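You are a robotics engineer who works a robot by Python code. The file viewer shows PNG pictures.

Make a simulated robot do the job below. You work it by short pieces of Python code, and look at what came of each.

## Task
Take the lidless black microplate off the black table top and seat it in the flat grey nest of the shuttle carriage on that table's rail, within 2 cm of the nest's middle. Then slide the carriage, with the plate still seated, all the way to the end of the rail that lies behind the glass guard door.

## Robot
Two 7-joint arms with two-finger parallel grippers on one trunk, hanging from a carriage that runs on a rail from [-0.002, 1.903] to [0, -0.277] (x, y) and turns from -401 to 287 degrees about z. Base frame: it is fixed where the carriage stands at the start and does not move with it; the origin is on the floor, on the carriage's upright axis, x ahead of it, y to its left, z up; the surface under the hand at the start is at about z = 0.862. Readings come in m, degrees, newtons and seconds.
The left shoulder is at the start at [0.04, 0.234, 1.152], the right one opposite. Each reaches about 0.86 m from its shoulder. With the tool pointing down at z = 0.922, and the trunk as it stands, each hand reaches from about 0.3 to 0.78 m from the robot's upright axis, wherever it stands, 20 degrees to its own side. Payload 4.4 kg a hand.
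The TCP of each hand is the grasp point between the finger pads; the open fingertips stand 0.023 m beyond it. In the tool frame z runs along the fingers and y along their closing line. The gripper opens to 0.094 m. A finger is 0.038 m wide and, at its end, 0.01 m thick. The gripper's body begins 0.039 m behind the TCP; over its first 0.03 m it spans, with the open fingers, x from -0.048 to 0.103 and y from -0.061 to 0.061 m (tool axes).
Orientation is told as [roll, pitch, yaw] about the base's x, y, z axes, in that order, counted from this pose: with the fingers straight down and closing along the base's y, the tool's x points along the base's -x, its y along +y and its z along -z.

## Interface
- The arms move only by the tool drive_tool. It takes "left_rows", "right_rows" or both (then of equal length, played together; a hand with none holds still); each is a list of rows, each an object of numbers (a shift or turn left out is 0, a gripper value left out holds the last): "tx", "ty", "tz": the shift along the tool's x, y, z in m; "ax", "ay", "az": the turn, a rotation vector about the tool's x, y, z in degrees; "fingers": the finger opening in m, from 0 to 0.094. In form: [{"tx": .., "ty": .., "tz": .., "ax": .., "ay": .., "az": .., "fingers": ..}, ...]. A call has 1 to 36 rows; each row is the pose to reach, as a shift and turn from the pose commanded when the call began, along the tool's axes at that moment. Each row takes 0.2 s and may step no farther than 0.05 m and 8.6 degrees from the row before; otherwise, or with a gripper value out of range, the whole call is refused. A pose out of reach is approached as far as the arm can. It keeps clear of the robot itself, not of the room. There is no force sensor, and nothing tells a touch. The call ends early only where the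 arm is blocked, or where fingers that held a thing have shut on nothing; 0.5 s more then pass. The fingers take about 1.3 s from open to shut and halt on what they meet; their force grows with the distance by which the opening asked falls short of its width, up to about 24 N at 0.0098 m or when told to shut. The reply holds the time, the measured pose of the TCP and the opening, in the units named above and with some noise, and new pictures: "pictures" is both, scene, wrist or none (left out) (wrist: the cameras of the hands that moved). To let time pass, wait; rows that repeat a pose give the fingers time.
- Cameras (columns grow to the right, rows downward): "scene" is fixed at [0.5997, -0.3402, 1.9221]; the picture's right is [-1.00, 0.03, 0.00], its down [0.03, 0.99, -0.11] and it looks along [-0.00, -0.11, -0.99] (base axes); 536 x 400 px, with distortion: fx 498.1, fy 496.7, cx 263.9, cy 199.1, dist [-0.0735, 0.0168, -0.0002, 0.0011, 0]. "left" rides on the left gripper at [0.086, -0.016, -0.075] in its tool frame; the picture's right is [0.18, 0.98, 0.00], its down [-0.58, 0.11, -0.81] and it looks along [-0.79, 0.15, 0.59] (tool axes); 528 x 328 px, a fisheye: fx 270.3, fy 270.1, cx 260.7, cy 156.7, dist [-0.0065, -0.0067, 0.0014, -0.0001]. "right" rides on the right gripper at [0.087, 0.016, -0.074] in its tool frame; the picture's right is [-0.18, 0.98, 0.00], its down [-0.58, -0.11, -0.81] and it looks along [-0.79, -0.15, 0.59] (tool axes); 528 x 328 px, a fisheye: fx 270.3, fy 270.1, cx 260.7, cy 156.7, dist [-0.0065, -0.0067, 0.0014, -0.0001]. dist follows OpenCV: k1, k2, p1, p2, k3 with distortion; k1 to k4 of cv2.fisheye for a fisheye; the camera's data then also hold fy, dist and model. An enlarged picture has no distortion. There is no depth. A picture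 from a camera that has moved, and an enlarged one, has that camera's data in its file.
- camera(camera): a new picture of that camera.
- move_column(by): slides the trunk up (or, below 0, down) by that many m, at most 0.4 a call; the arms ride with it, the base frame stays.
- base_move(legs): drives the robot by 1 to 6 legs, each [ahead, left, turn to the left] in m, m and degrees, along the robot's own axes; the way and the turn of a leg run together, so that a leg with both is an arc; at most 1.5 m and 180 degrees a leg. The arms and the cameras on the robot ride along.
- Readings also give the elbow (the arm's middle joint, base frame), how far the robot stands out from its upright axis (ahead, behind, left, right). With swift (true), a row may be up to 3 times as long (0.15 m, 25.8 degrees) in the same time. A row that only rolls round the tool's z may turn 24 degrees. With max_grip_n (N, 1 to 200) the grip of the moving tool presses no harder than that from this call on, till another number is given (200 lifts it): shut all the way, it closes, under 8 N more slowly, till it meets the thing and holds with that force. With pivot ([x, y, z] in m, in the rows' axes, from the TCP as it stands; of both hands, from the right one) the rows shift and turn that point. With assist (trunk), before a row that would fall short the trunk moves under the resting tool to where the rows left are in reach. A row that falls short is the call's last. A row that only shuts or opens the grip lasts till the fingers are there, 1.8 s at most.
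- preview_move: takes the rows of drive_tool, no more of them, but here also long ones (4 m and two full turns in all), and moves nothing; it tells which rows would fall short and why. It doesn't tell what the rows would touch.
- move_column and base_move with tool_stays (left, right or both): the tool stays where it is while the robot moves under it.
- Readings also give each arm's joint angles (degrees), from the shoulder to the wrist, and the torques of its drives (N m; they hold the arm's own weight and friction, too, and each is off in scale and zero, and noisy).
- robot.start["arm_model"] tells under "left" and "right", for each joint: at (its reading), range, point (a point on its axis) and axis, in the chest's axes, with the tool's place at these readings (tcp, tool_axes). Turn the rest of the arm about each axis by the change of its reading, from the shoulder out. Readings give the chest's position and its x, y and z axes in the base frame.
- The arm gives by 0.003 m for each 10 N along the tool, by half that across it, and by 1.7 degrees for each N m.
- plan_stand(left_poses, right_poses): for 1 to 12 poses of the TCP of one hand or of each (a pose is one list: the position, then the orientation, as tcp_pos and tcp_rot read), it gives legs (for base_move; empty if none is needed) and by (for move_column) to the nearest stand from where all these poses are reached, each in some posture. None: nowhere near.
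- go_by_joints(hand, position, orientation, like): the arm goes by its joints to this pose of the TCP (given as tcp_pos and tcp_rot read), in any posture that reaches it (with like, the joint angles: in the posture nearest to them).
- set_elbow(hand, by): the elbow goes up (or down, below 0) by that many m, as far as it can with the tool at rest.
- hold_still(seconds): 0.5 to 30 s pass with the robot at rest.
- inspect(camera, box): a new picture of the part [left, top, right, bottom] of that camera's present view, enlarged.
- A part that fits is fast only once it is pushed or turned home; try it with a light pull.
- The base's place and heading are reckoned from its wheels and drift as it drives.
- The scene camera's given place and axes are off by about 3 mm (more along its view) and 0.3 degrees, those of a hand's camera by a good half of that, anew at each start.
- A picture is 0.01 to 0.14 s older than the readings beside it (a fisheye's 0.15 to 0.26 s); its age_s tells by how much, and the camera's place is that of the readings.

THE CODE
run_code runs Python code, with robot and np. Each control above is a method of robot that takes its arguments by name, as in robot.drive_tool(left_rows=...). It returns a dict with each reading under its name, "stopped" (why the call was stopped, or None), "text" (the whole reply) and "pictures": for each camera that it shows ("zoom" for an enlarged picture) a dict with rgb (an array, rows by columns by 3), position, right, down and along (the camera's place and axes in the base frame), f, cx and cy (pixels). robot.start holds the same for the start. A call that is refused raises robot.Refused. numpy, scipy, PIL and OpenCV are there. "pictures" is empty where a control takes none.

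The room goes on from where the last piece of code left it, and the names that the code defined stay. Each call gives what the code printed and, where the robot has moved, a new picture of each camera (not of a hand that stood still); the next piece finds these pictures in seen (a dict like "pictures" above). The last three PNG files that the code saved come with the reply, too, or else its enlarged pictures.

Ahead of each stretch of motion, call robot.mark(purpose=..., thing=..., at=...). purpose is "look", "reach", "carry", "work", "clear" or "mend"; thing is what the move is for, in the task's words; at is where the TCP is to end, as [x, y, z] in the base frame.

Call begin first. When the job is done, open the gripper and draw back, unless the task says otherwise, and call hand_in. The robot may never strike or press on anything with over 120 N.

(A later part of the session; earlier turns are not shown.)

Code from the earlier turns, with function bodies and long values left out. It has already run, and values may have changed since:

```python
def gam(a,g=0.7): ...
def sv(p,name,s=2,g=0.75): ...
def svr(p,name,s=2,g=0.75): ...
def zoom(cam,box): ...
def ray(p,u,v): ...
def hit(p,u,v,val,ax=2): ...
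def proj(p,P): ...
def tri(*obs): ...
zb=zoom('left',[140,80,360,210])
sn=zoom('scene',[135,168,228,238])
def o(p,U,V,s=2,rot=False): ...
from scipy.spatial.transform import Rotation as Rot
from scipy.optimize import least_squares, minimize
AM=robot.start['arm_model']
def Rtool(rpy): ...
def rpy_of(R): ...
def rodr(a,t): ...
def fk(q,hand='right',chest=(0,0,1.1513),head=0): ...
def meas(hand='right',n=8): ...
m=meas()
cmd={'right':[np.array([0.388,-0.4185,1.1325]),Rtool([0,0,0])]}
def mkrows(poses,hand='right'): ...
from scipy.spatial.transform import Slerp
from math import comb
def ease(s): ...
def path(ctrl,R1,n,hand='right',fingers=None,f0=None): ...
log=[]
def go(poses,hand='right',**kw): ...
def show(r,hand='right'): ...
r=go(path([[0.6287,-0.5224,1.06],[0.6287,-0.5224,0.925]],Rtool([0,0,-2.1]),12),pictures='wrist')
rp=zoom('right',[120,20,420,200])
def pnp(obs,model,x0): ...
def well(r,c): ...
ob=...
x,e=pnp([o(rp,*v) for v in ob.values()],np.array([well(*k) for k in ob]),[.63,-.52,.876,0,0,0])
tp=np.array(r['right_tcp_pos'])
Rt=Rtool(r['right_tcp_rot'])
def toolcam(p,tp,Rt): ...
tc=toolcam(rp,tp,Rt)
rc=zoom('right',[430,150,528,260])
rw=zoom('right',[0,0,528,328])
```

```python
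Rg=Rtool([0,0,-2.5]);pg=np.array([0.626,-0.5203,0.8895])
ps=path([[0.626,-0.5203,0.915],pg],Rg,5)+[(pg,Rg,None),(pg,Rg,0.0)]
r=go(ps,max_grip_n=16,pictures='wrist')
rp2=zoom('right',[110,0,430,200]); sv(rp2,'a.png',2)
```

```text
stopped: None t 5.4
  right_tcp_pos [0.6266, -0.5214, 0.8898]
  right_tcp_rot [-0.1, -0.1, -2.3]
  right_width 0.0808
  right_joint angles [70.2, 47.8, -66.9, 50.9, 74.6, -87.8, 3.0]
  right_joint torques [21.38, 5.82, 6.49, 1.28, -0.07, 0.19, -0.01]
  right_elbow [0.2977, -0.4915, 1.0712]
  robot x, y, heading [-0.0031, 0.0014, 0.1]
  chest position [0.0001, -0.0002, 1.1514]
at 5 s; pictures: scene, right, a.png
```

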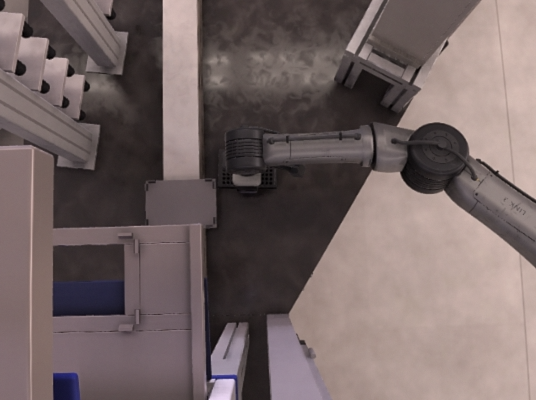

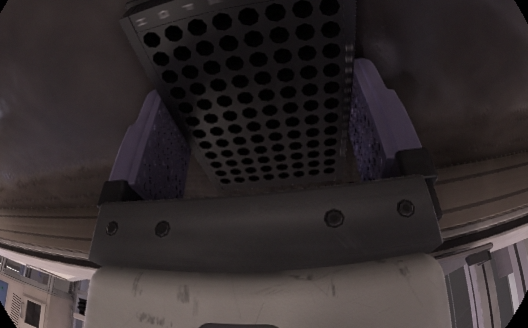

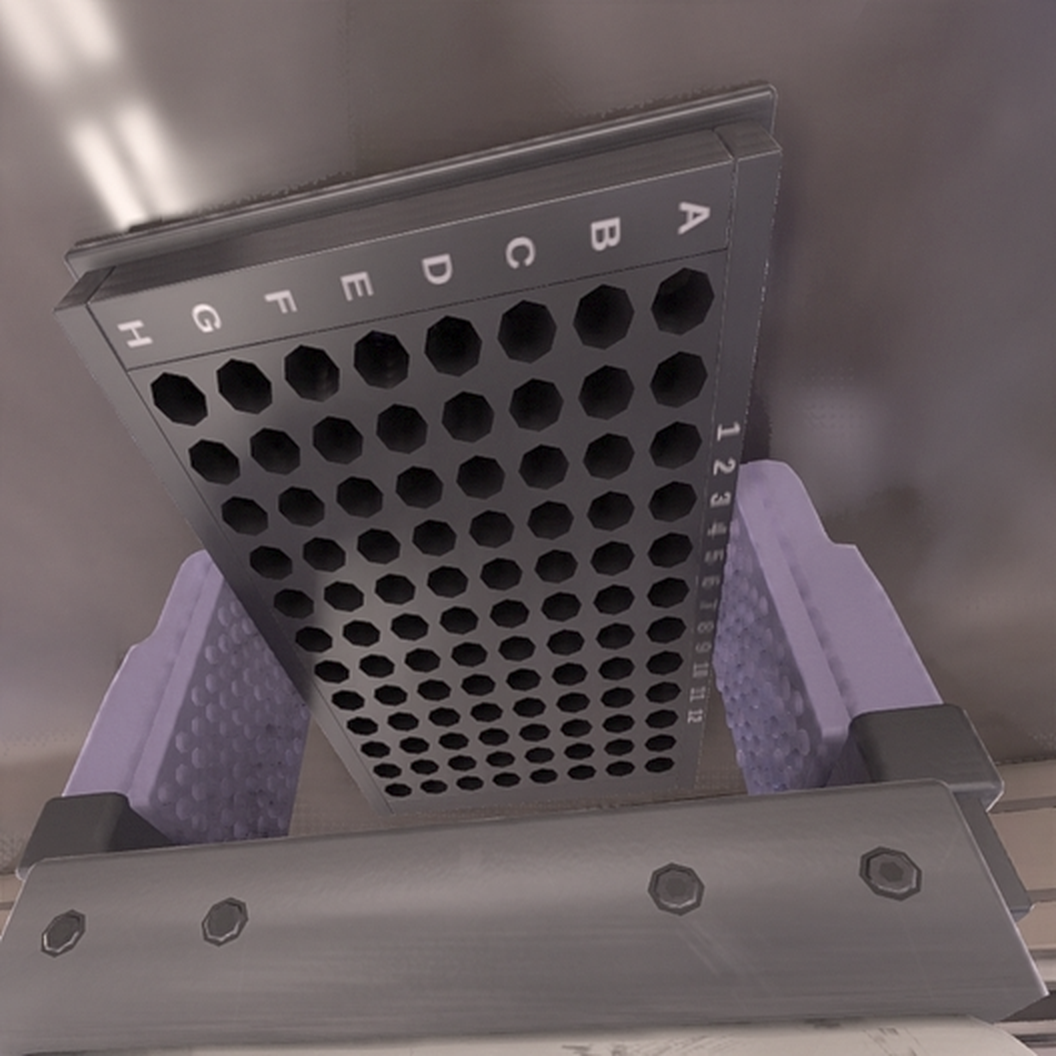

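```python
ob={('A',1):(683,300),('H',1):(179,399),('A',12):(658,765),('H',12):(398,790),('A',6):(668,592),('H',6):(313,639),('D',1):(453,346),('D',12):(543,776)}
tp=np.array(r['right_tcp_pos']);Rt=Rtool(r['right_tcp_rot'])
tc=toolcam(rp2,tp,Rt);print(tc['position'])
print(pnp([o(rp2,*v) for v in ob.values()],np.array([well(*k) for k in ob]),[.63,-.52,.876,0,0,0]))
inhand=pnp([o(tc,*v) for v in ob.values()],np.array([well(*k) for k in ob]),[0,0,.012,0,180,0]);print(inhand)
# back post
print('back post', hit(*o(rc,310,540,2,True),-0.196,1),hit(*o(rc,488,528,2,True),-0.196,1),hit(*o(rc,100,553,2,True),-0.153,1))
print('back post from left', hit(*o(zb,890,530,2,True),-0.153,1),hit(*o(zb,928,535,2,True),-0.153,1))
print('nest corner', tri(o(sn,931,668),o(rc,675,675,2,True)), 'guide top',tri(o(sn,913,634),o(rc,708,610,2,True)))
print('nest bottom',hit(*o(rc,682,695,2,True),0.691,0),'rail top',hit(*o(rc,300,700,2,True),0.724,0),hit(*o(rc,300,541,2,True),0.797,0),hit(*o(rc,300,712,2,True),0.724,0))
# collision model
BOX={'doorpost':([.550,-.211,.8],[.598,-.165,2]),'door':([.515,-.175,.85],[.56,.5,2]),'post1':([.635,-.196,.8],[.681,-.15,1.33]),
'side':([.635,-.196,1.222],[1.0,.35,1.4]),'post2':([.841,-.196,.8],[.89,-.15,1.33]),'over':([.66,-.385,1.36],[1.0,0,1.6]),
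'rail':([.715,-1.25,.8],[.805,.4,.934]),'table':([.3,-1,.7],[1.1,.5,.862]),'tower':([.94,-.9,.8],[1.1,-.4,1.6]),'farpost':([.633,.307,.8],[.681,.352,1.33])}
def sdbox(P,lo,hi):
    d=np.maximum(np.array(lo)-P,P-np.array(hi));return np.linalg.norm(np.maximum(d,0),axis=1)+np.minimum(d.max(1),0)
Rb=rodr([0,0,1],np.radians(-30))
def sds(P):
    D={k:sdbox(P,*b) for k,b in BOX.items()}
    Q=(P-[0.2935,-0.640,0])@Rb
    D['frame']=sdbox(Q,[0,-.5,.8],[.16,0,1.02]);D['box']=sdbox(Q,[.015,-.5,.8],[.145,-.025,1.5]);return D
HS=np.array([[x,y,z,.022] for x in(-.008,.008) for y in(-.036,0,.036) for z in(-.058,-.085)]+[[.087,.016,-.075,.021],[.06,.008,-.1,.014],[-.035,0,-.085,.02],[0,0,-.115,.036],[0,0,-.162,.052]]+[[x,0,z,.011] for x in(-.010,.010) for z in(.012,-.015)])
def spheres(q,chest,head):
    t,R,P=fk(q,'right',chest,head);S=[]
    for s,rr in((.3,.055),(.55,.05),(.8,.05),(1,.068)):S.append([*(P[1]+s*(P[3]-P[1])),rr])
    for s,rr in((.2,.048),(.33,.046),(.45,.038),(.57,.034),(.7,.032),(.83,.032)):S.append([*(P[3]+s*(P[5]-P[3])),rr])
    return np.vstack([S,np.c_[HS[:,:3]@R.T+t,HS[:,3]]]),t,R,P
def clear(q,chest,head):
    S,t,R,P=spheres(q,chest,head);return {k:v-S[:,3] for k,v in sds(S[:,:3]).items()}
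rng=np.array(AM['right']['range'])
def best(head,cz,marg=.012,y0=-.277):
    ch=(0,y0,cz);bs=None
    for q0 in ([10,75,-80,60,0,30,0],[10,75,-80,60,90,-50,0],[40,80,-60,60,-90,40,0],[60,80,-60,60,0,-40,90],[0,80,0,60,0,-40,-90]):
        def tip(q): t,R,P=fk(q,'right',ch,head);return t+.02*R[:,2]
        cons=[{'type':'ineq','fun':lambda q:100*np.concatenate([v-(marg if k!='rail' else 0.0) for k,v in clear(q,ch,head).items()])},
              {'type':'ineq','fun':lambda q:100*np.array([tip(q)[0]-.70,.82-tip(q)[0],.95-tip(q)[2]])}]
        s0=least_squares(lambda q:np.r_[tip(q)-[.77,-.05,.95],fk(q,'right',ch,head)[2][5]-[.76,-.22,1.02],.3*(fk(q,'right',ch,head)[2][3]-[.57,-.45,1.05])],np.array(q0,float),bounds=(rng[:,0]+2,rng[:,1]-2))
        s=minimize(lambda q:-1000*tip(q)[1],s0.x,method='SLSQP',bounds=[(a+2,b-2) for a,b in rng],constraints=cons,options={'maxiter':80})
        if cons[0]['fun'](s.x).min()>-.1 and (bs is None or s.fun<bs.fun):bs=s
    if bs is None: print(head,cz,None);return
    t,R,P=fk(bs.x,'right',ch,head);print(head,cz,'tip',(t+.02*R[:,2]).round(3),'q',bs.x.round(0),'elb',P[3].round(3),'wr',P[5].round(3),'z',R[:,2].round(2),'x',R[:,0].round(2))
for h in (45,60,75): best(h,1.15)
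best(70,1.0)
```

```text
[ 0.0869  0.0172 -0.0747]
(array([ 0.6255, -0.52  ,  0.8795, -0.2971, -0.0272, -2.7941]), np.float64(0.446643027654801))
(array([  0.0012,   0.0013,   0.0103,  -0.198 , 180.0737,   0.4939]), np.float64(0.44664128107325496))
back post [ 0.8742 -0.196   0.9083] [ 0.9191 -0.196   0.8964] [ 0.876  -0.153   0.9077]
back post from left [ 0.8911 -0.153   0.8608] [ 0.8219 -0.153   0.9134]
nest corner (array([ 0.691 , -0.3924,  0.94  ]), [0.0015, 0.0015]) guide top (array([ 0.6935, -0.3982,  0.9469]), [0.0013, 0.0013])
nest bottom [ 0.691  -0.3899  0.9368] rail top [ 0.724  -0.3194  0.9271] [ 0.797  -0.2662  0.9293] [ 0.724  -0.3181  0.9253]
45 1.15 tip [0.777 0.014 0.95 ] q [ 78.  46. -91.  54. -22.  36. -50.] elb [ 0.564 -0.393  1.09 ] wr [ 0.777 -0.155  1.018] z [-0.    0.93 -0.38] x [0.51 0.32 0.8 ]
60 1.15 tip [0.792 0.042 0.95 ] q [ 63.  67. -72.  67. -33.  28. -39.] elb [ 0.591 -0.386  1.078] wr [ 0.781 -0.127  1.016] z [ 0.06  0.93 -0.36] x [0.55 0.28 0.79]
75 1.15 tip [0.776 0.041 0.95 ] q [ 125.   93. -145.   79.   -7.   27. -122.] elb [ 0.603 -0.382  1.129] wr [ 0.776 -0.128  1.018] z [-0.    0.93 -0.38] x [-0.51  0.32  0.8 ]
70 1.0 tip [0.786 0.052 0.95 ] q [ 104.   85. -102.   77.  -41.   37.  -84.] elb [ 0.603 -0.388  1.008] wr [ 0.786 -0.117  1.018] z [-0.    0.93 -0.38] x [-0.51  0.32  0.8 ]
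at 5 s; pictures: none, as the robot has not moved
```

```python
BOX['post2']=([.873,-.196,.8],[.92,-.15,1.33])
robot.mark(purpose='carry',thing='lidless black microplate to the grey nest',at=[0.762,-0.442,0.967])
ps=path([[0.612,-0.524,0.93],[0.575,-0.535,1.025],[0.678,-0.452,1.003]],Rtool([0,0,0]),11)
print(np.array([p[0] for p in ps]))
r=go(ps,pictures='wrist')
```

```text
[[ 0.625  -0.5206  0.8924]
 [ 0.6219 -0.5214  0.9012]
 [ 0.617  -0.5224  0.9161]
 [ 0.6116 -0.5229  0.9361]
 [ 0.6081 -0.521   0.9587]
 [ 0.6098 -0.5151  0.9798]
 [ 0.6186 -0.5041  0.9958]
 [ 0.6346 -0.4887  1.0044]
 [ 0.6542 -0.4716  1.0062]
 [ 0.671  -0.4576  1.0043]
 [ 0.678  -0.452   1.003 ]]
stopped: None t 8.1
  right_tcp_pos [0.6765, -0.4523, 1.0027]
  right_tcp_rot [-0.3, 0.1, 0.0]
  right_width 0.0808
  right_joint angles [83.2, 37.7, -67.7, 43.4, 72.7, -98.5, 3.4]
  right_joint torques [24.53, 2.53, 5.85, 1.11, -0.11, 0.14, 0.0]
  right_elbow [0.351, -0.4419, 1.1244]
  robot x, y, heading [-0.0031, 0.0014, 0.1]
  chest position [-0.0, -0.0002, 1.151]
at 8 s; pictures: scene, right
```

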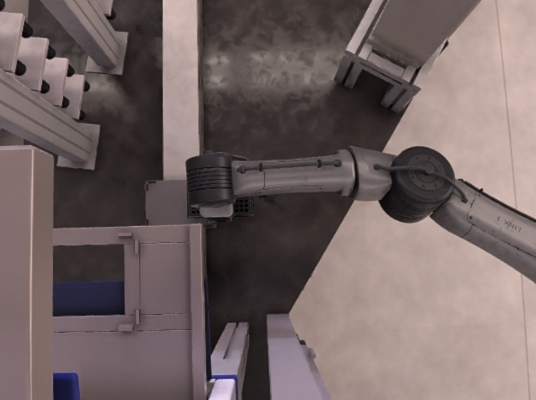

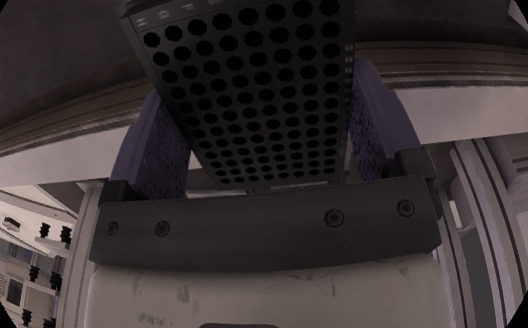

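```python
r_pre=r
s_pre=zoom('scene',[140,145,260,235]); sv(s_pre,'a.png',2)
rw_pre=zoom('right',[0,0,528,328]); svr(rw_pre,'b.png',2.2)
rr_pre=zoom('right',[410,60,528,230]); svr(rr_pre,'c.png',2)
```

```text
at 8 s; pictures: a.png, b.png, c.png
```

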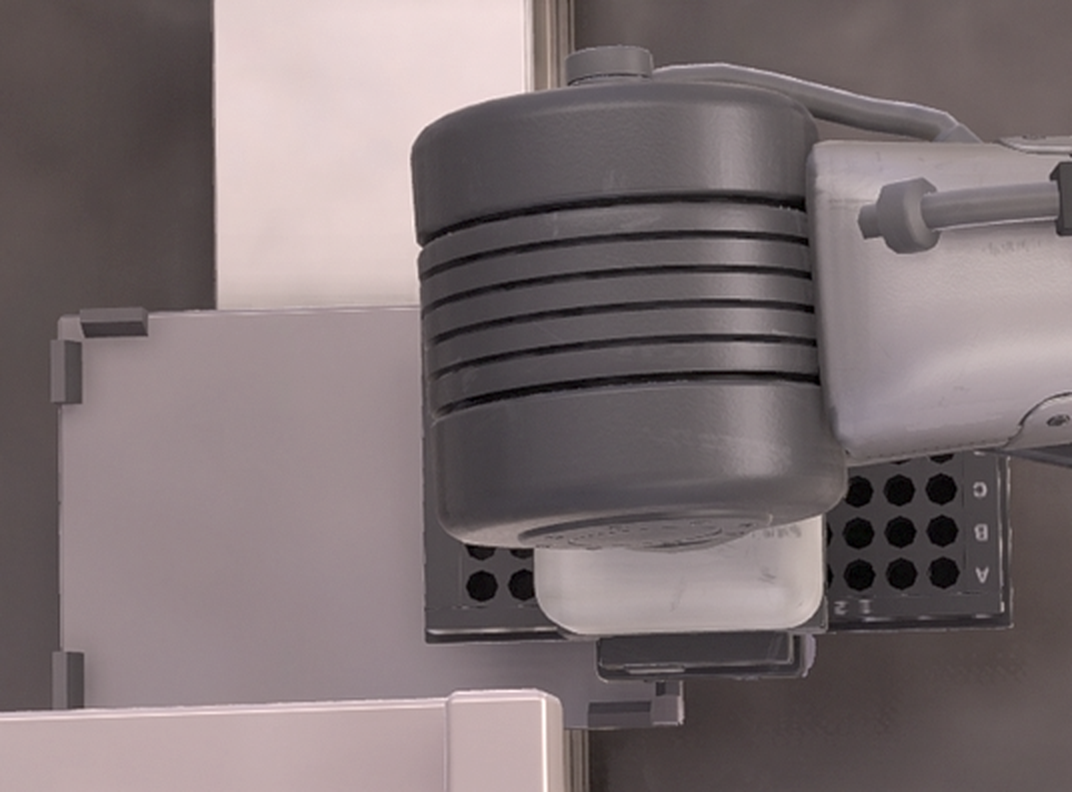

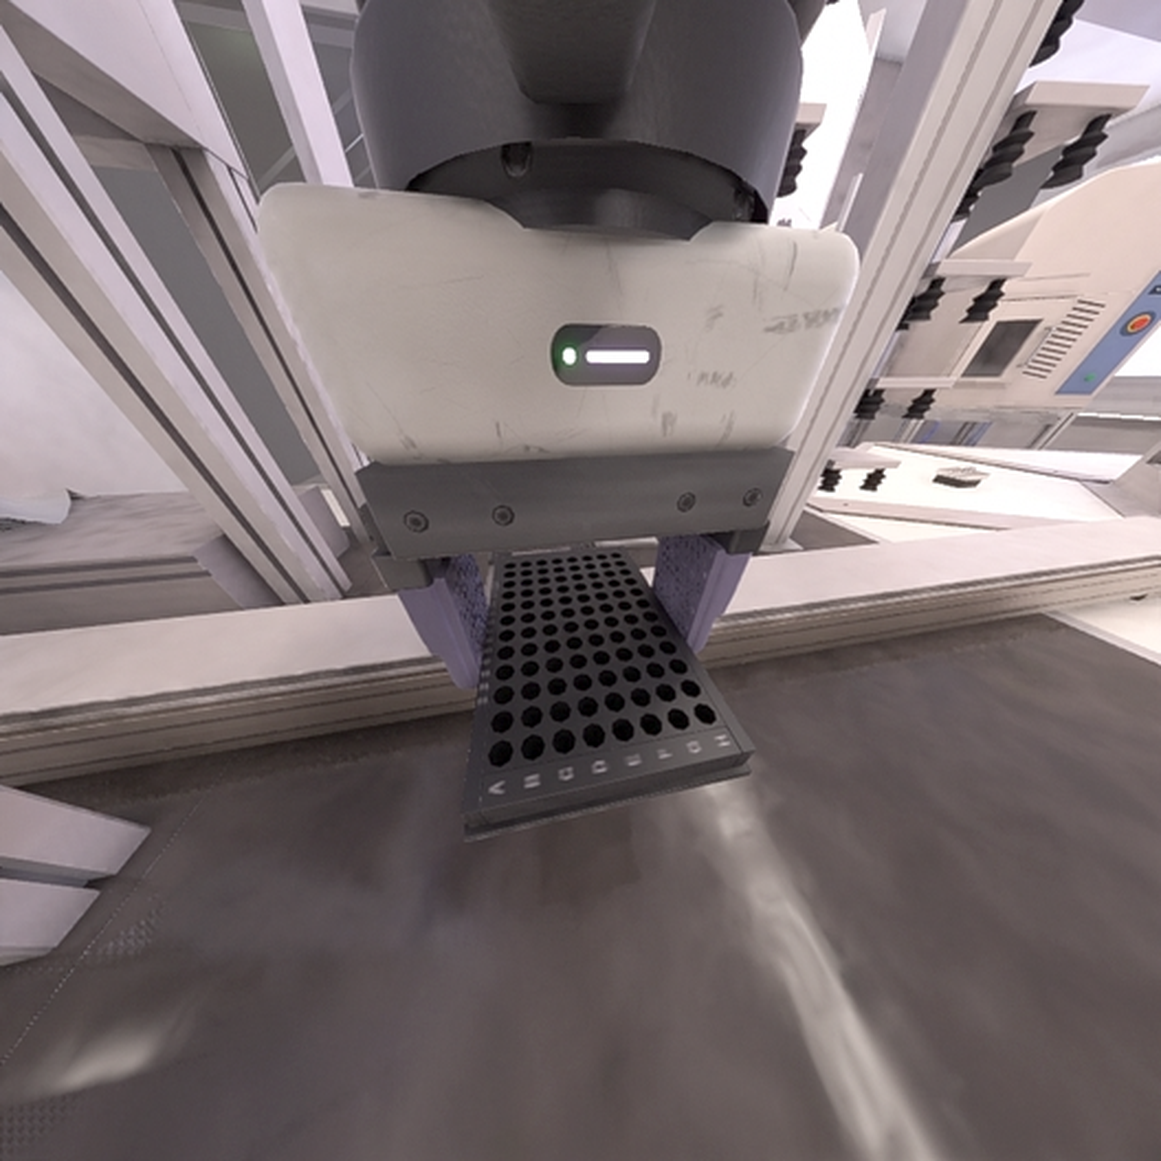

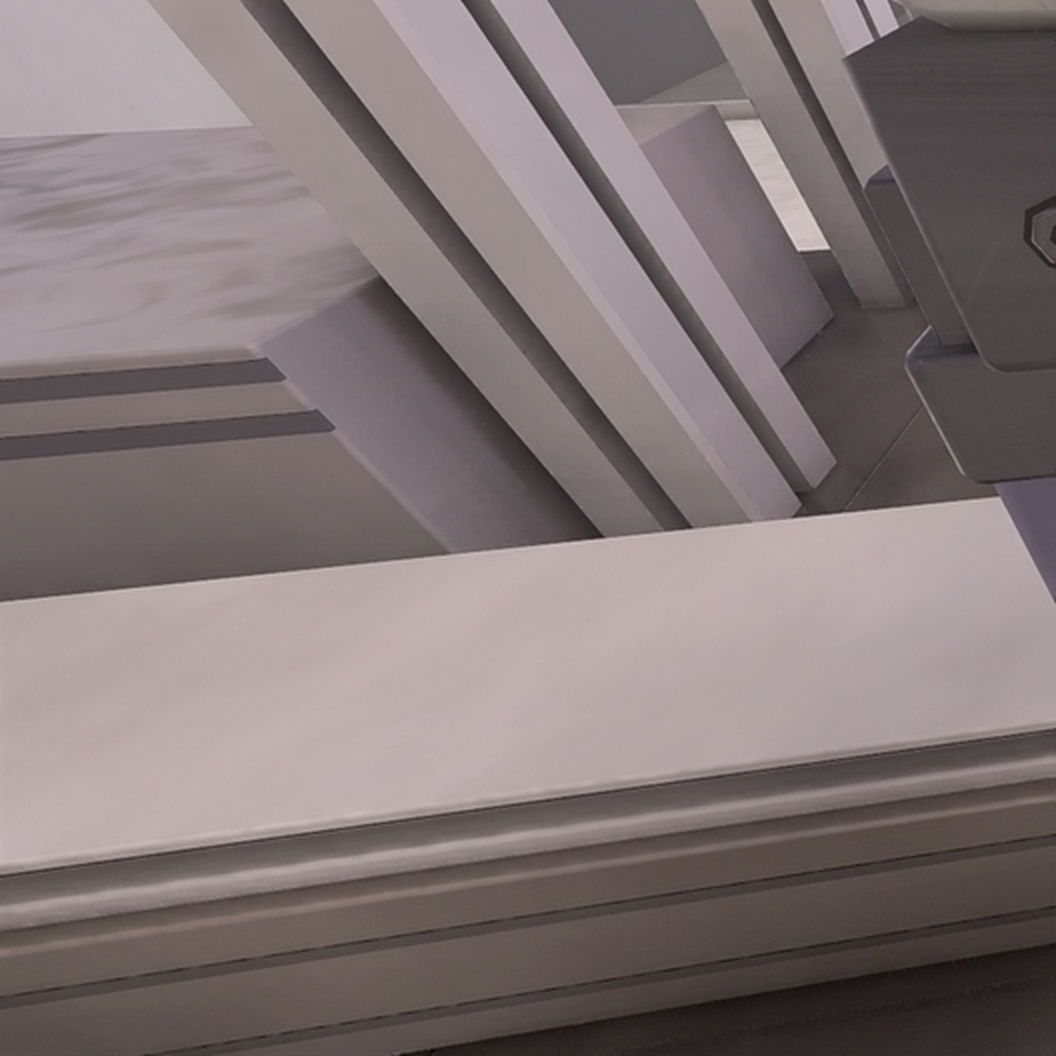

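```python
a1=hit(*o(s_pre,943,573),1.0027-0.0125);a12=hit(*o(s_pre,481,586),1.0027-0.0125);print(a1,a12,(a1+a12)/2-[0,.0315,0],np.linalg.norm(a1-a12))
print('post2 foot',hit(*o(rr_pre,836,462,2,True),0.862),'post1 foot',hit(*o(rw_pre,149,830,2.2,True),0.862),hit(*o(rw_pre,52,950,2.2,True),0.862))
r=robot.base_move(legs=[[0,-0.10,0],[0,0,23]],tool_stays='right');show(r);print(r['text'])
s_post=zoom('scene',[140,145,260,235]); sv(s_post,'a.png',2);print(s_post['position'],s_post['right'])
lw=zoom('left',[0,0,528,328]); svr(lw,'b.png',2.2)
le=zoom('left',[150,80,370,200]); svr(le,'c.png',2)
```

```text
[ 0.6304 -0.4212  0.9902] [ 0.7298 -0.4214  0.9902] [ 0.6801 -0.4528  0.9902] 0.09945220167336186
post2 foot [ 0.9194 -0.1967  0.862 ] post1 foot [ 0.6772 -0.1948  0.862 ] [ 0.6347 -0.1953  0.862 ]
stopped: None t 14.0
  right_tcp_pos [0.674, -0.4563, 1.0022]
  right_tcp_rot [-0.1, -0.2, -0.2]
  right_width 0.0807
  right_joint angles [69.2, 75.0, -60.9, 82.1, 83.4, -98.0, 28.0]
  right_joint torques [13.93, 7.58, 8.55, 0.18, -0.09, 0.18, -0.03]
  right_elbow [0.3754, -0.5793, 1.1224]
  robot x, y, heading [-0.0022, -0.0984, 22.6]
  chest position [0.0003, -0.0975, 1.1513]
time_s: 14.0
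left_tcp_pos: [0.416, 0.0722, 1.1905]
left_tcp_rot: [0.0, 0.0, 22.6]
left_width: 0.0939
left_joint angles: [96.8, 12.3, -65.1, 96.4, 100.5, -115.2, 88.0]
left_joint torques: [21.63, 2.73, 9.85, -2.81, -0.09, 0.05, 0.1]
left_elbow: [0.2659, 0.3263, 1.211]
right_tcp_pos: [0.674, -0.4563, 1.0022]
right_tcp_rot: [-0.1, -0.2, -0.2]
right_width: 0.0807
right_joint angles: [69.2, 75.0, -60.9, 82.1, 83.4, -98.0, 28.0]
right_joint torques: [13.93, 7.58, 8.55, 0.18, -0.09, 0.18, -0.03]
right_elbow: [0.3754, -0.5793, 1.1224]
trunk travel left (down, up): [-0.288, 0.482]
robot x, y, heading: [-0.0022, -0.0984, 22.6]
stands out: [0.535, 0.094, 0.357, 0.665]
chest position: [0.0003, -0.0975, 1.1513]
chest axes: [[0.923, 0.3847, 0.0], [-0.3847, 0.923, 0.0001], [0.0, 0.0, 1.0]]
[ 0.5997 -0.3402  1.9221] [-0.9995  0.031   0.    ]
at 14 s; pictures: scene, right, left, a.png, b.png, c.png
```

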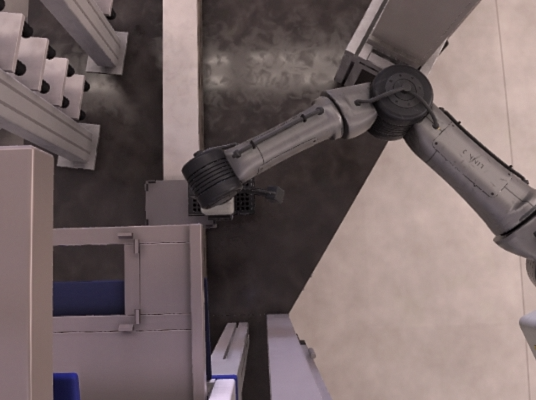

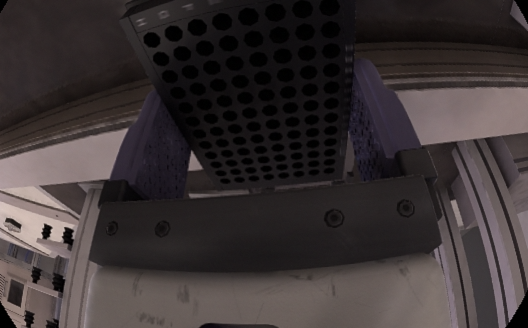

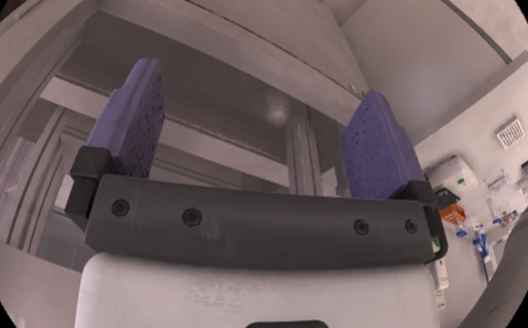

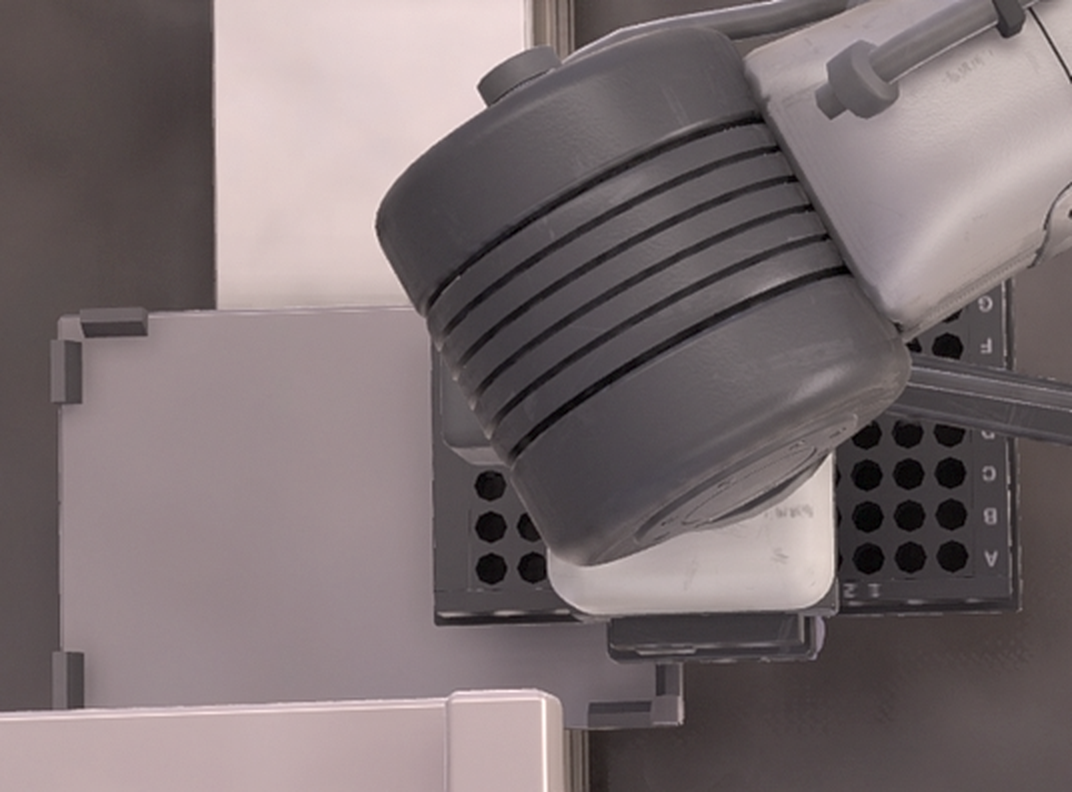

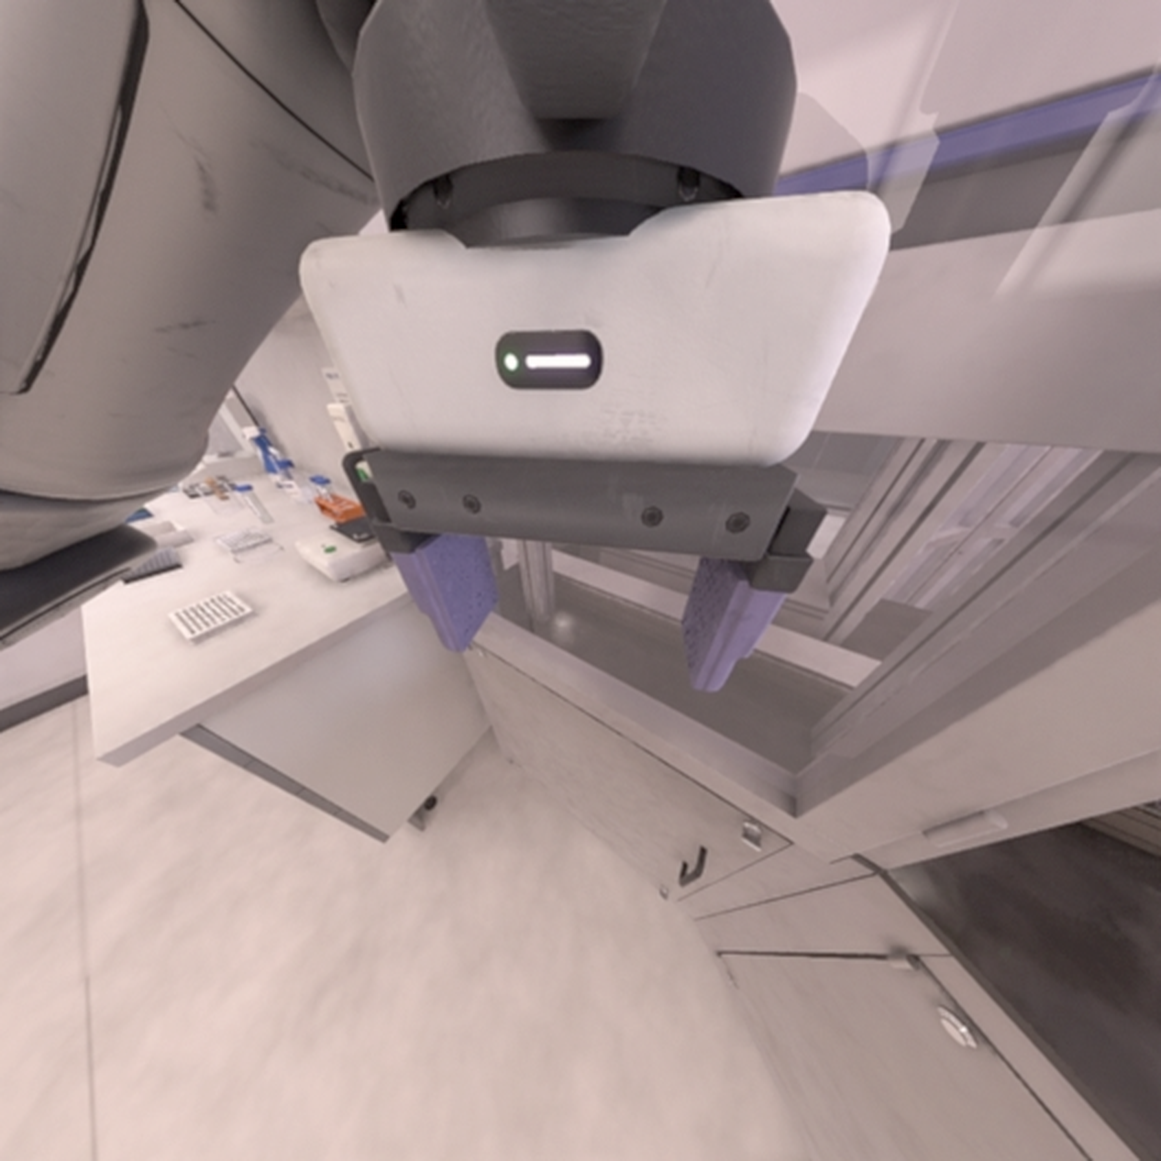

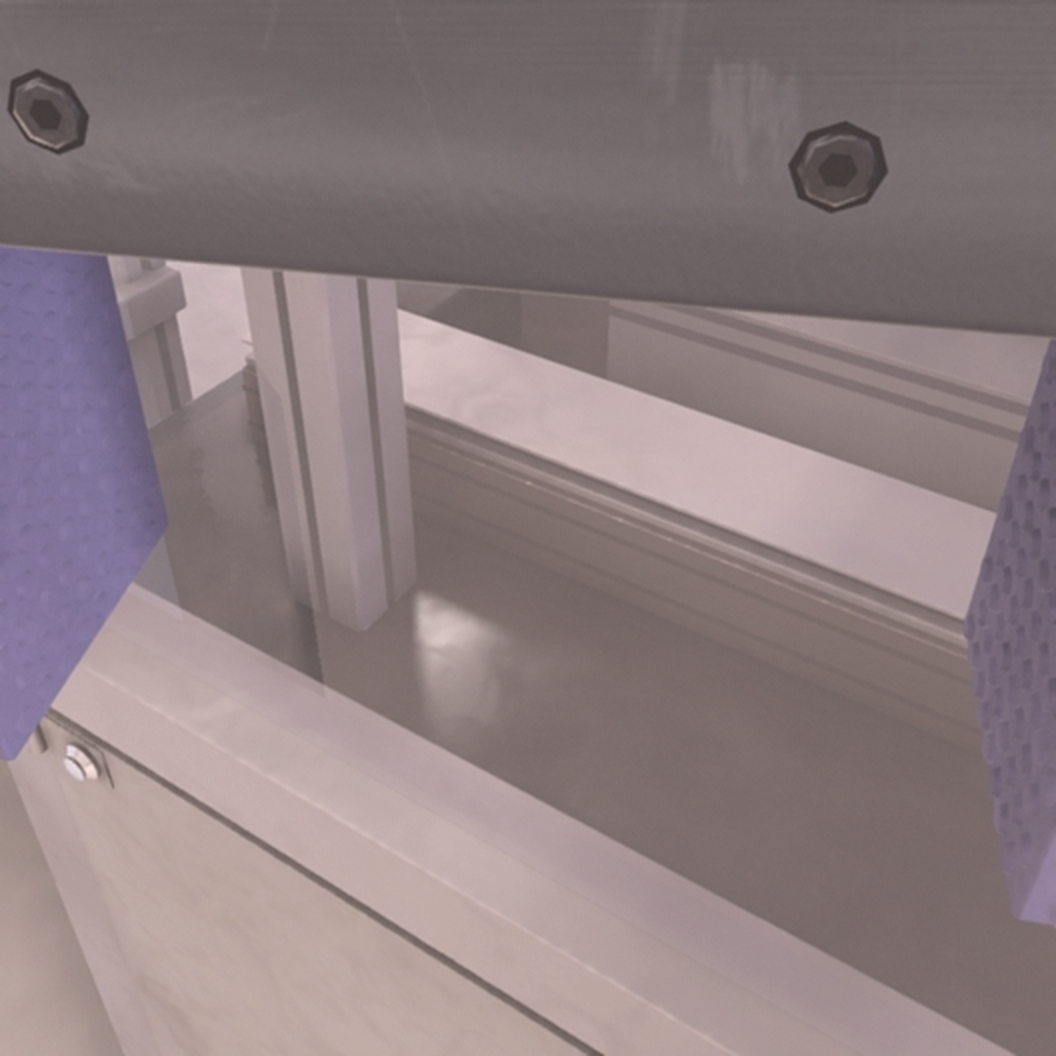

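```python
print('rail end',hit(*o(le,245,342,2,True),0.928),hit(*o(le,406,403,2,True),0.928),hit(*o(le,398,310,2,True),0.928),hit(*o(le,362,632,2,True),0.862))
print('bench corner',hit(*o(lw,97,757,2.2,True),0.9),hit(*o(lw,82,605,2.2,True),0.9))
zt=1.0022-0.0125
a1=hit(*o(s_post,952,556),zt);a12=hit(*o(s_post,491,568),zt);c=(a1+a12)/2-[0,.0315,0];print(a1,a12,c,np.degrees(np.arctan2(*(a12-a1)[[1,0]])))
le2=zoom('left',[290,130,345,190]); svr(le2,'a.png',2)
```

```text
rail end [0.7231 0.4525 0.928 ] [0.7244 0.3429 0.928 ] [0.7963 0.4043 0.928 ] [0.6352 0.3049 0.862 ]
bench corner [0.1385 0.5837 0.9   ] [0.1356 1.0892 0.9   ]
[ 0.6284 -0.4248  0.9897] [ 0.7277 -0.4253  0.9897] [ 0.678  -0.4566  0.9897] -0.27949464044420047
at 14 s; pictures: a.png
```

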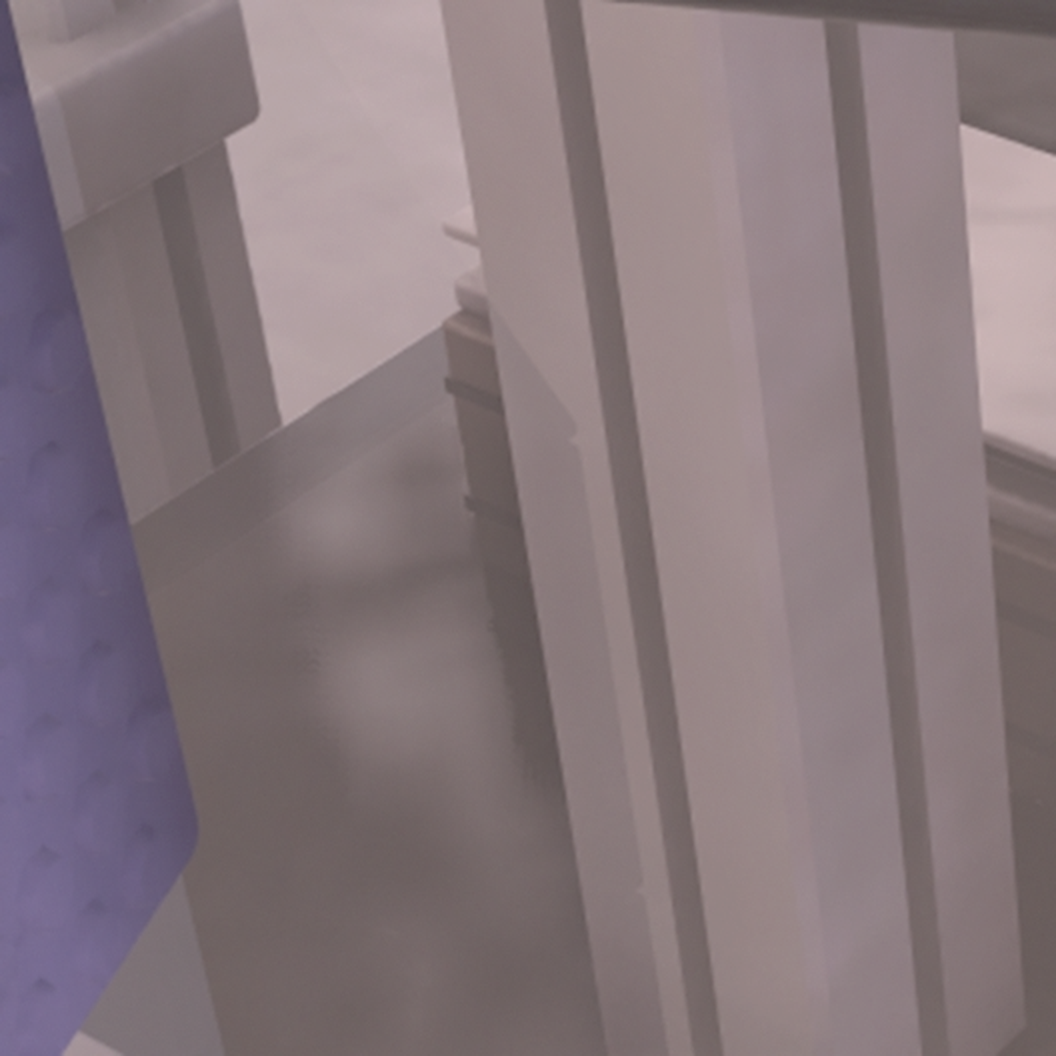

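```python
cmd['right']=[np.array([0.6745,-0.4563,1.0022]),Rtool([-0.1,-0.1,-0.2])]
ph=np.array([0.7588,-0.4418,0.979])
r=go(path([[0.7588,-0.4418,1.002],ph],Rtool([-0.1,-0.1,0.08]),7))
s2=zoom('scene',[135,168,228,238]); sv(s2,'a.png',2)
rp3=zoom('right',[100,0,440,200]); sv(rp3,'b.png',2)
```

```text
stopped: None t 15.9
  right_tcp_pos [0.758, -0.4407, 0.9791]
  right_tcp_rot [-0.1, -0.2, -0.2]
  right_width 0.0807
  right_joint angles [73.9, 59.6, -61.4, 56.1, 74.9, -97.4, 16.4]
  right_joint torques [19.31, 5.12, 6.76, 0.96, -0.13, 0.03, -0.06]
  right_elbow [0.4371, -0.5045, 1.1084]
  robot x, y, heading [-0.0022, -0.0984, 22.6]
  chest position [0.0002, -0.0975, 1.1513]
at 16 s; pictures: scene, right, a.png, b.png
```

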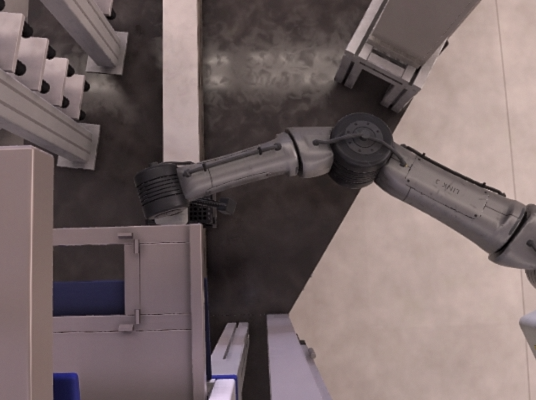

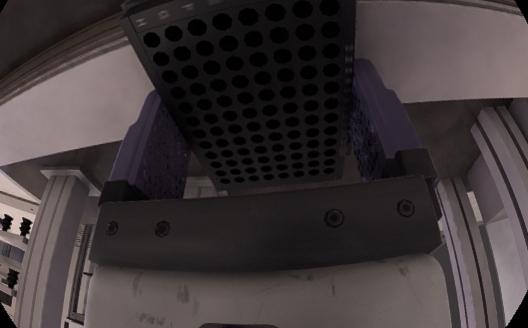

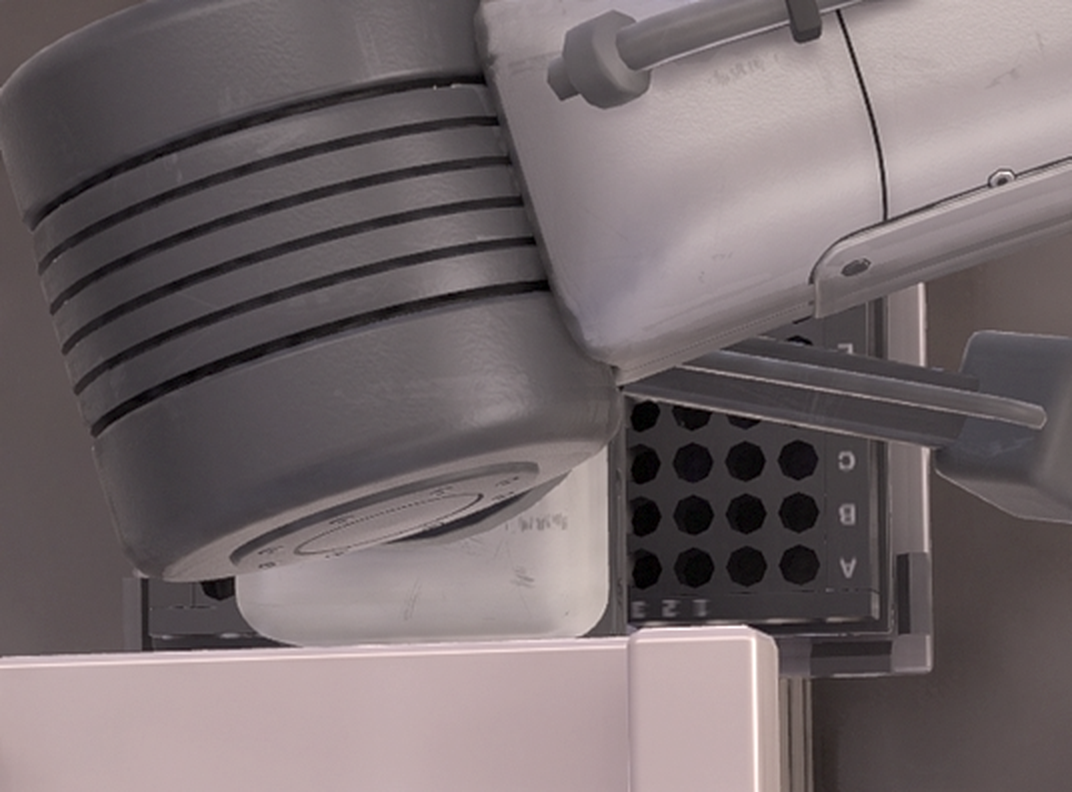

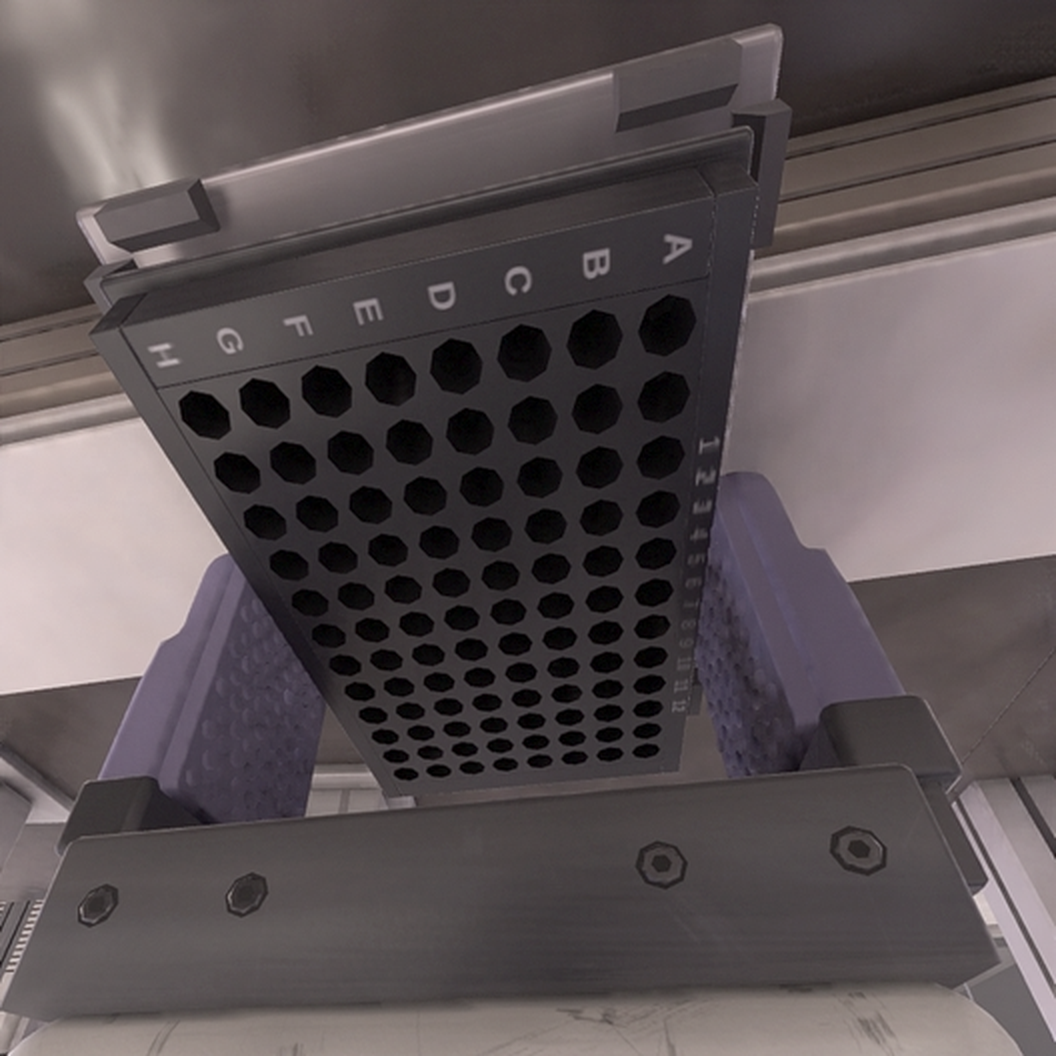

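```python
ob={('A',1):(667,325),('H',1):(205,415),('A',12):(646,750),('H',12):(406,773),('A',6):(654,591),('H',6):(328,635),('D',1):(456,366),('D',12):(541,761)}
print('plate',pnp([o(rp3,*v) for v in ob.values()],np.array([well(*k) for k in ob]),[.76,-.44,.966,0,0,0]))
for z in (.937,.9395,.941,.943):
    a,b=hit(*o(rp3,781,24),z),hit(*o(rp3,74,212),z);print(z,a,b,np.linalg.norm(a-b),(a+b)/2+[.07,0,0],np.degrees(np.arctan2(-(a-b)[0],(a-b)[1])))
a1=hit(*o(s2,799,564),0.9666);print('scene plate centre',a1+[.0497,-.0317,0],'corners',hit(*o(s2,894,633),.954),hit(*o(s2,141,645),.954))
```

```text
plate (array([ 0.7571, -0.442 ,  0.968 , -0.1428,  0.2739, -0.3982]), np.float64(0.4824993502568873))
0.937 [ 0.6888 -0.3918  0.937 ] [ 0.6887 -0.4929  0.937 ] 0.10108487350502102 [ 0.7588 -0.4424  0.937 ] -0.025314237553934894
0.9395 [ 0.6884 -0.3926  0.9395] [ 0.6884 -0.4915  0.9395] 0.09891006985818326 [ 0.7584 -0.442   0.9395] -0.025314237553905324
0.941 [ 0.6882 -0.393   0.941 ] [ 0.6882 -0.4906  0.941 ] 0.09760518767008065 [ 0.7582 -0.4418  0.941 ] -0.025314237553899974
0.943 [ 0.6879 -0.3936  0.943 ] [ 0.6879 -0.4895  0.943 ] 0.09586534475261037 [ 0.7579 -0.4415  0.943 ] -0.02531423755391477
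scene plate centre [ 0.7614 -0.4423  0.9666] corners [ 0.6969 -0.3991  0.954 ] [ 0.8276 -0.401   0.954 ]
at 16 s; pictures: none, as the robot has not moved
```

```python
pl=ph+[0.0010,-0.0001,-0.0130];Rl=Rtool([-0.05,-0.2,0.4])
r=go(path([pl+[0,0,.008],pl],Rl,5))
rp4=zoom('right',[100,0,440,200]); sv(rp4,'b.png',2)
```

```text
stopped: None t 17.1
  right_tcp_pos [0.7597, -0.4434, 0.9667]
  right_tcp_rot [0.0, 0.0, 0.1]
  right_width 0.0808
  right_joint angles [72.9, 59.2, -61.4, 55.4, 74.8, -96.2, 15.7]
  right_joint torques [17.43, 5.42, 6.36, 0.83, -0.27, 0.75, -0.11]
  right_elbow [0.4365, -0.4972, 1.1003]
  robot x, y, heading [-0.0022, -0.0984, 22.6]
  chest position [-0.0001, -0.0976, 1.1514]
at 17 s; pictures: scene, right, b.png
```

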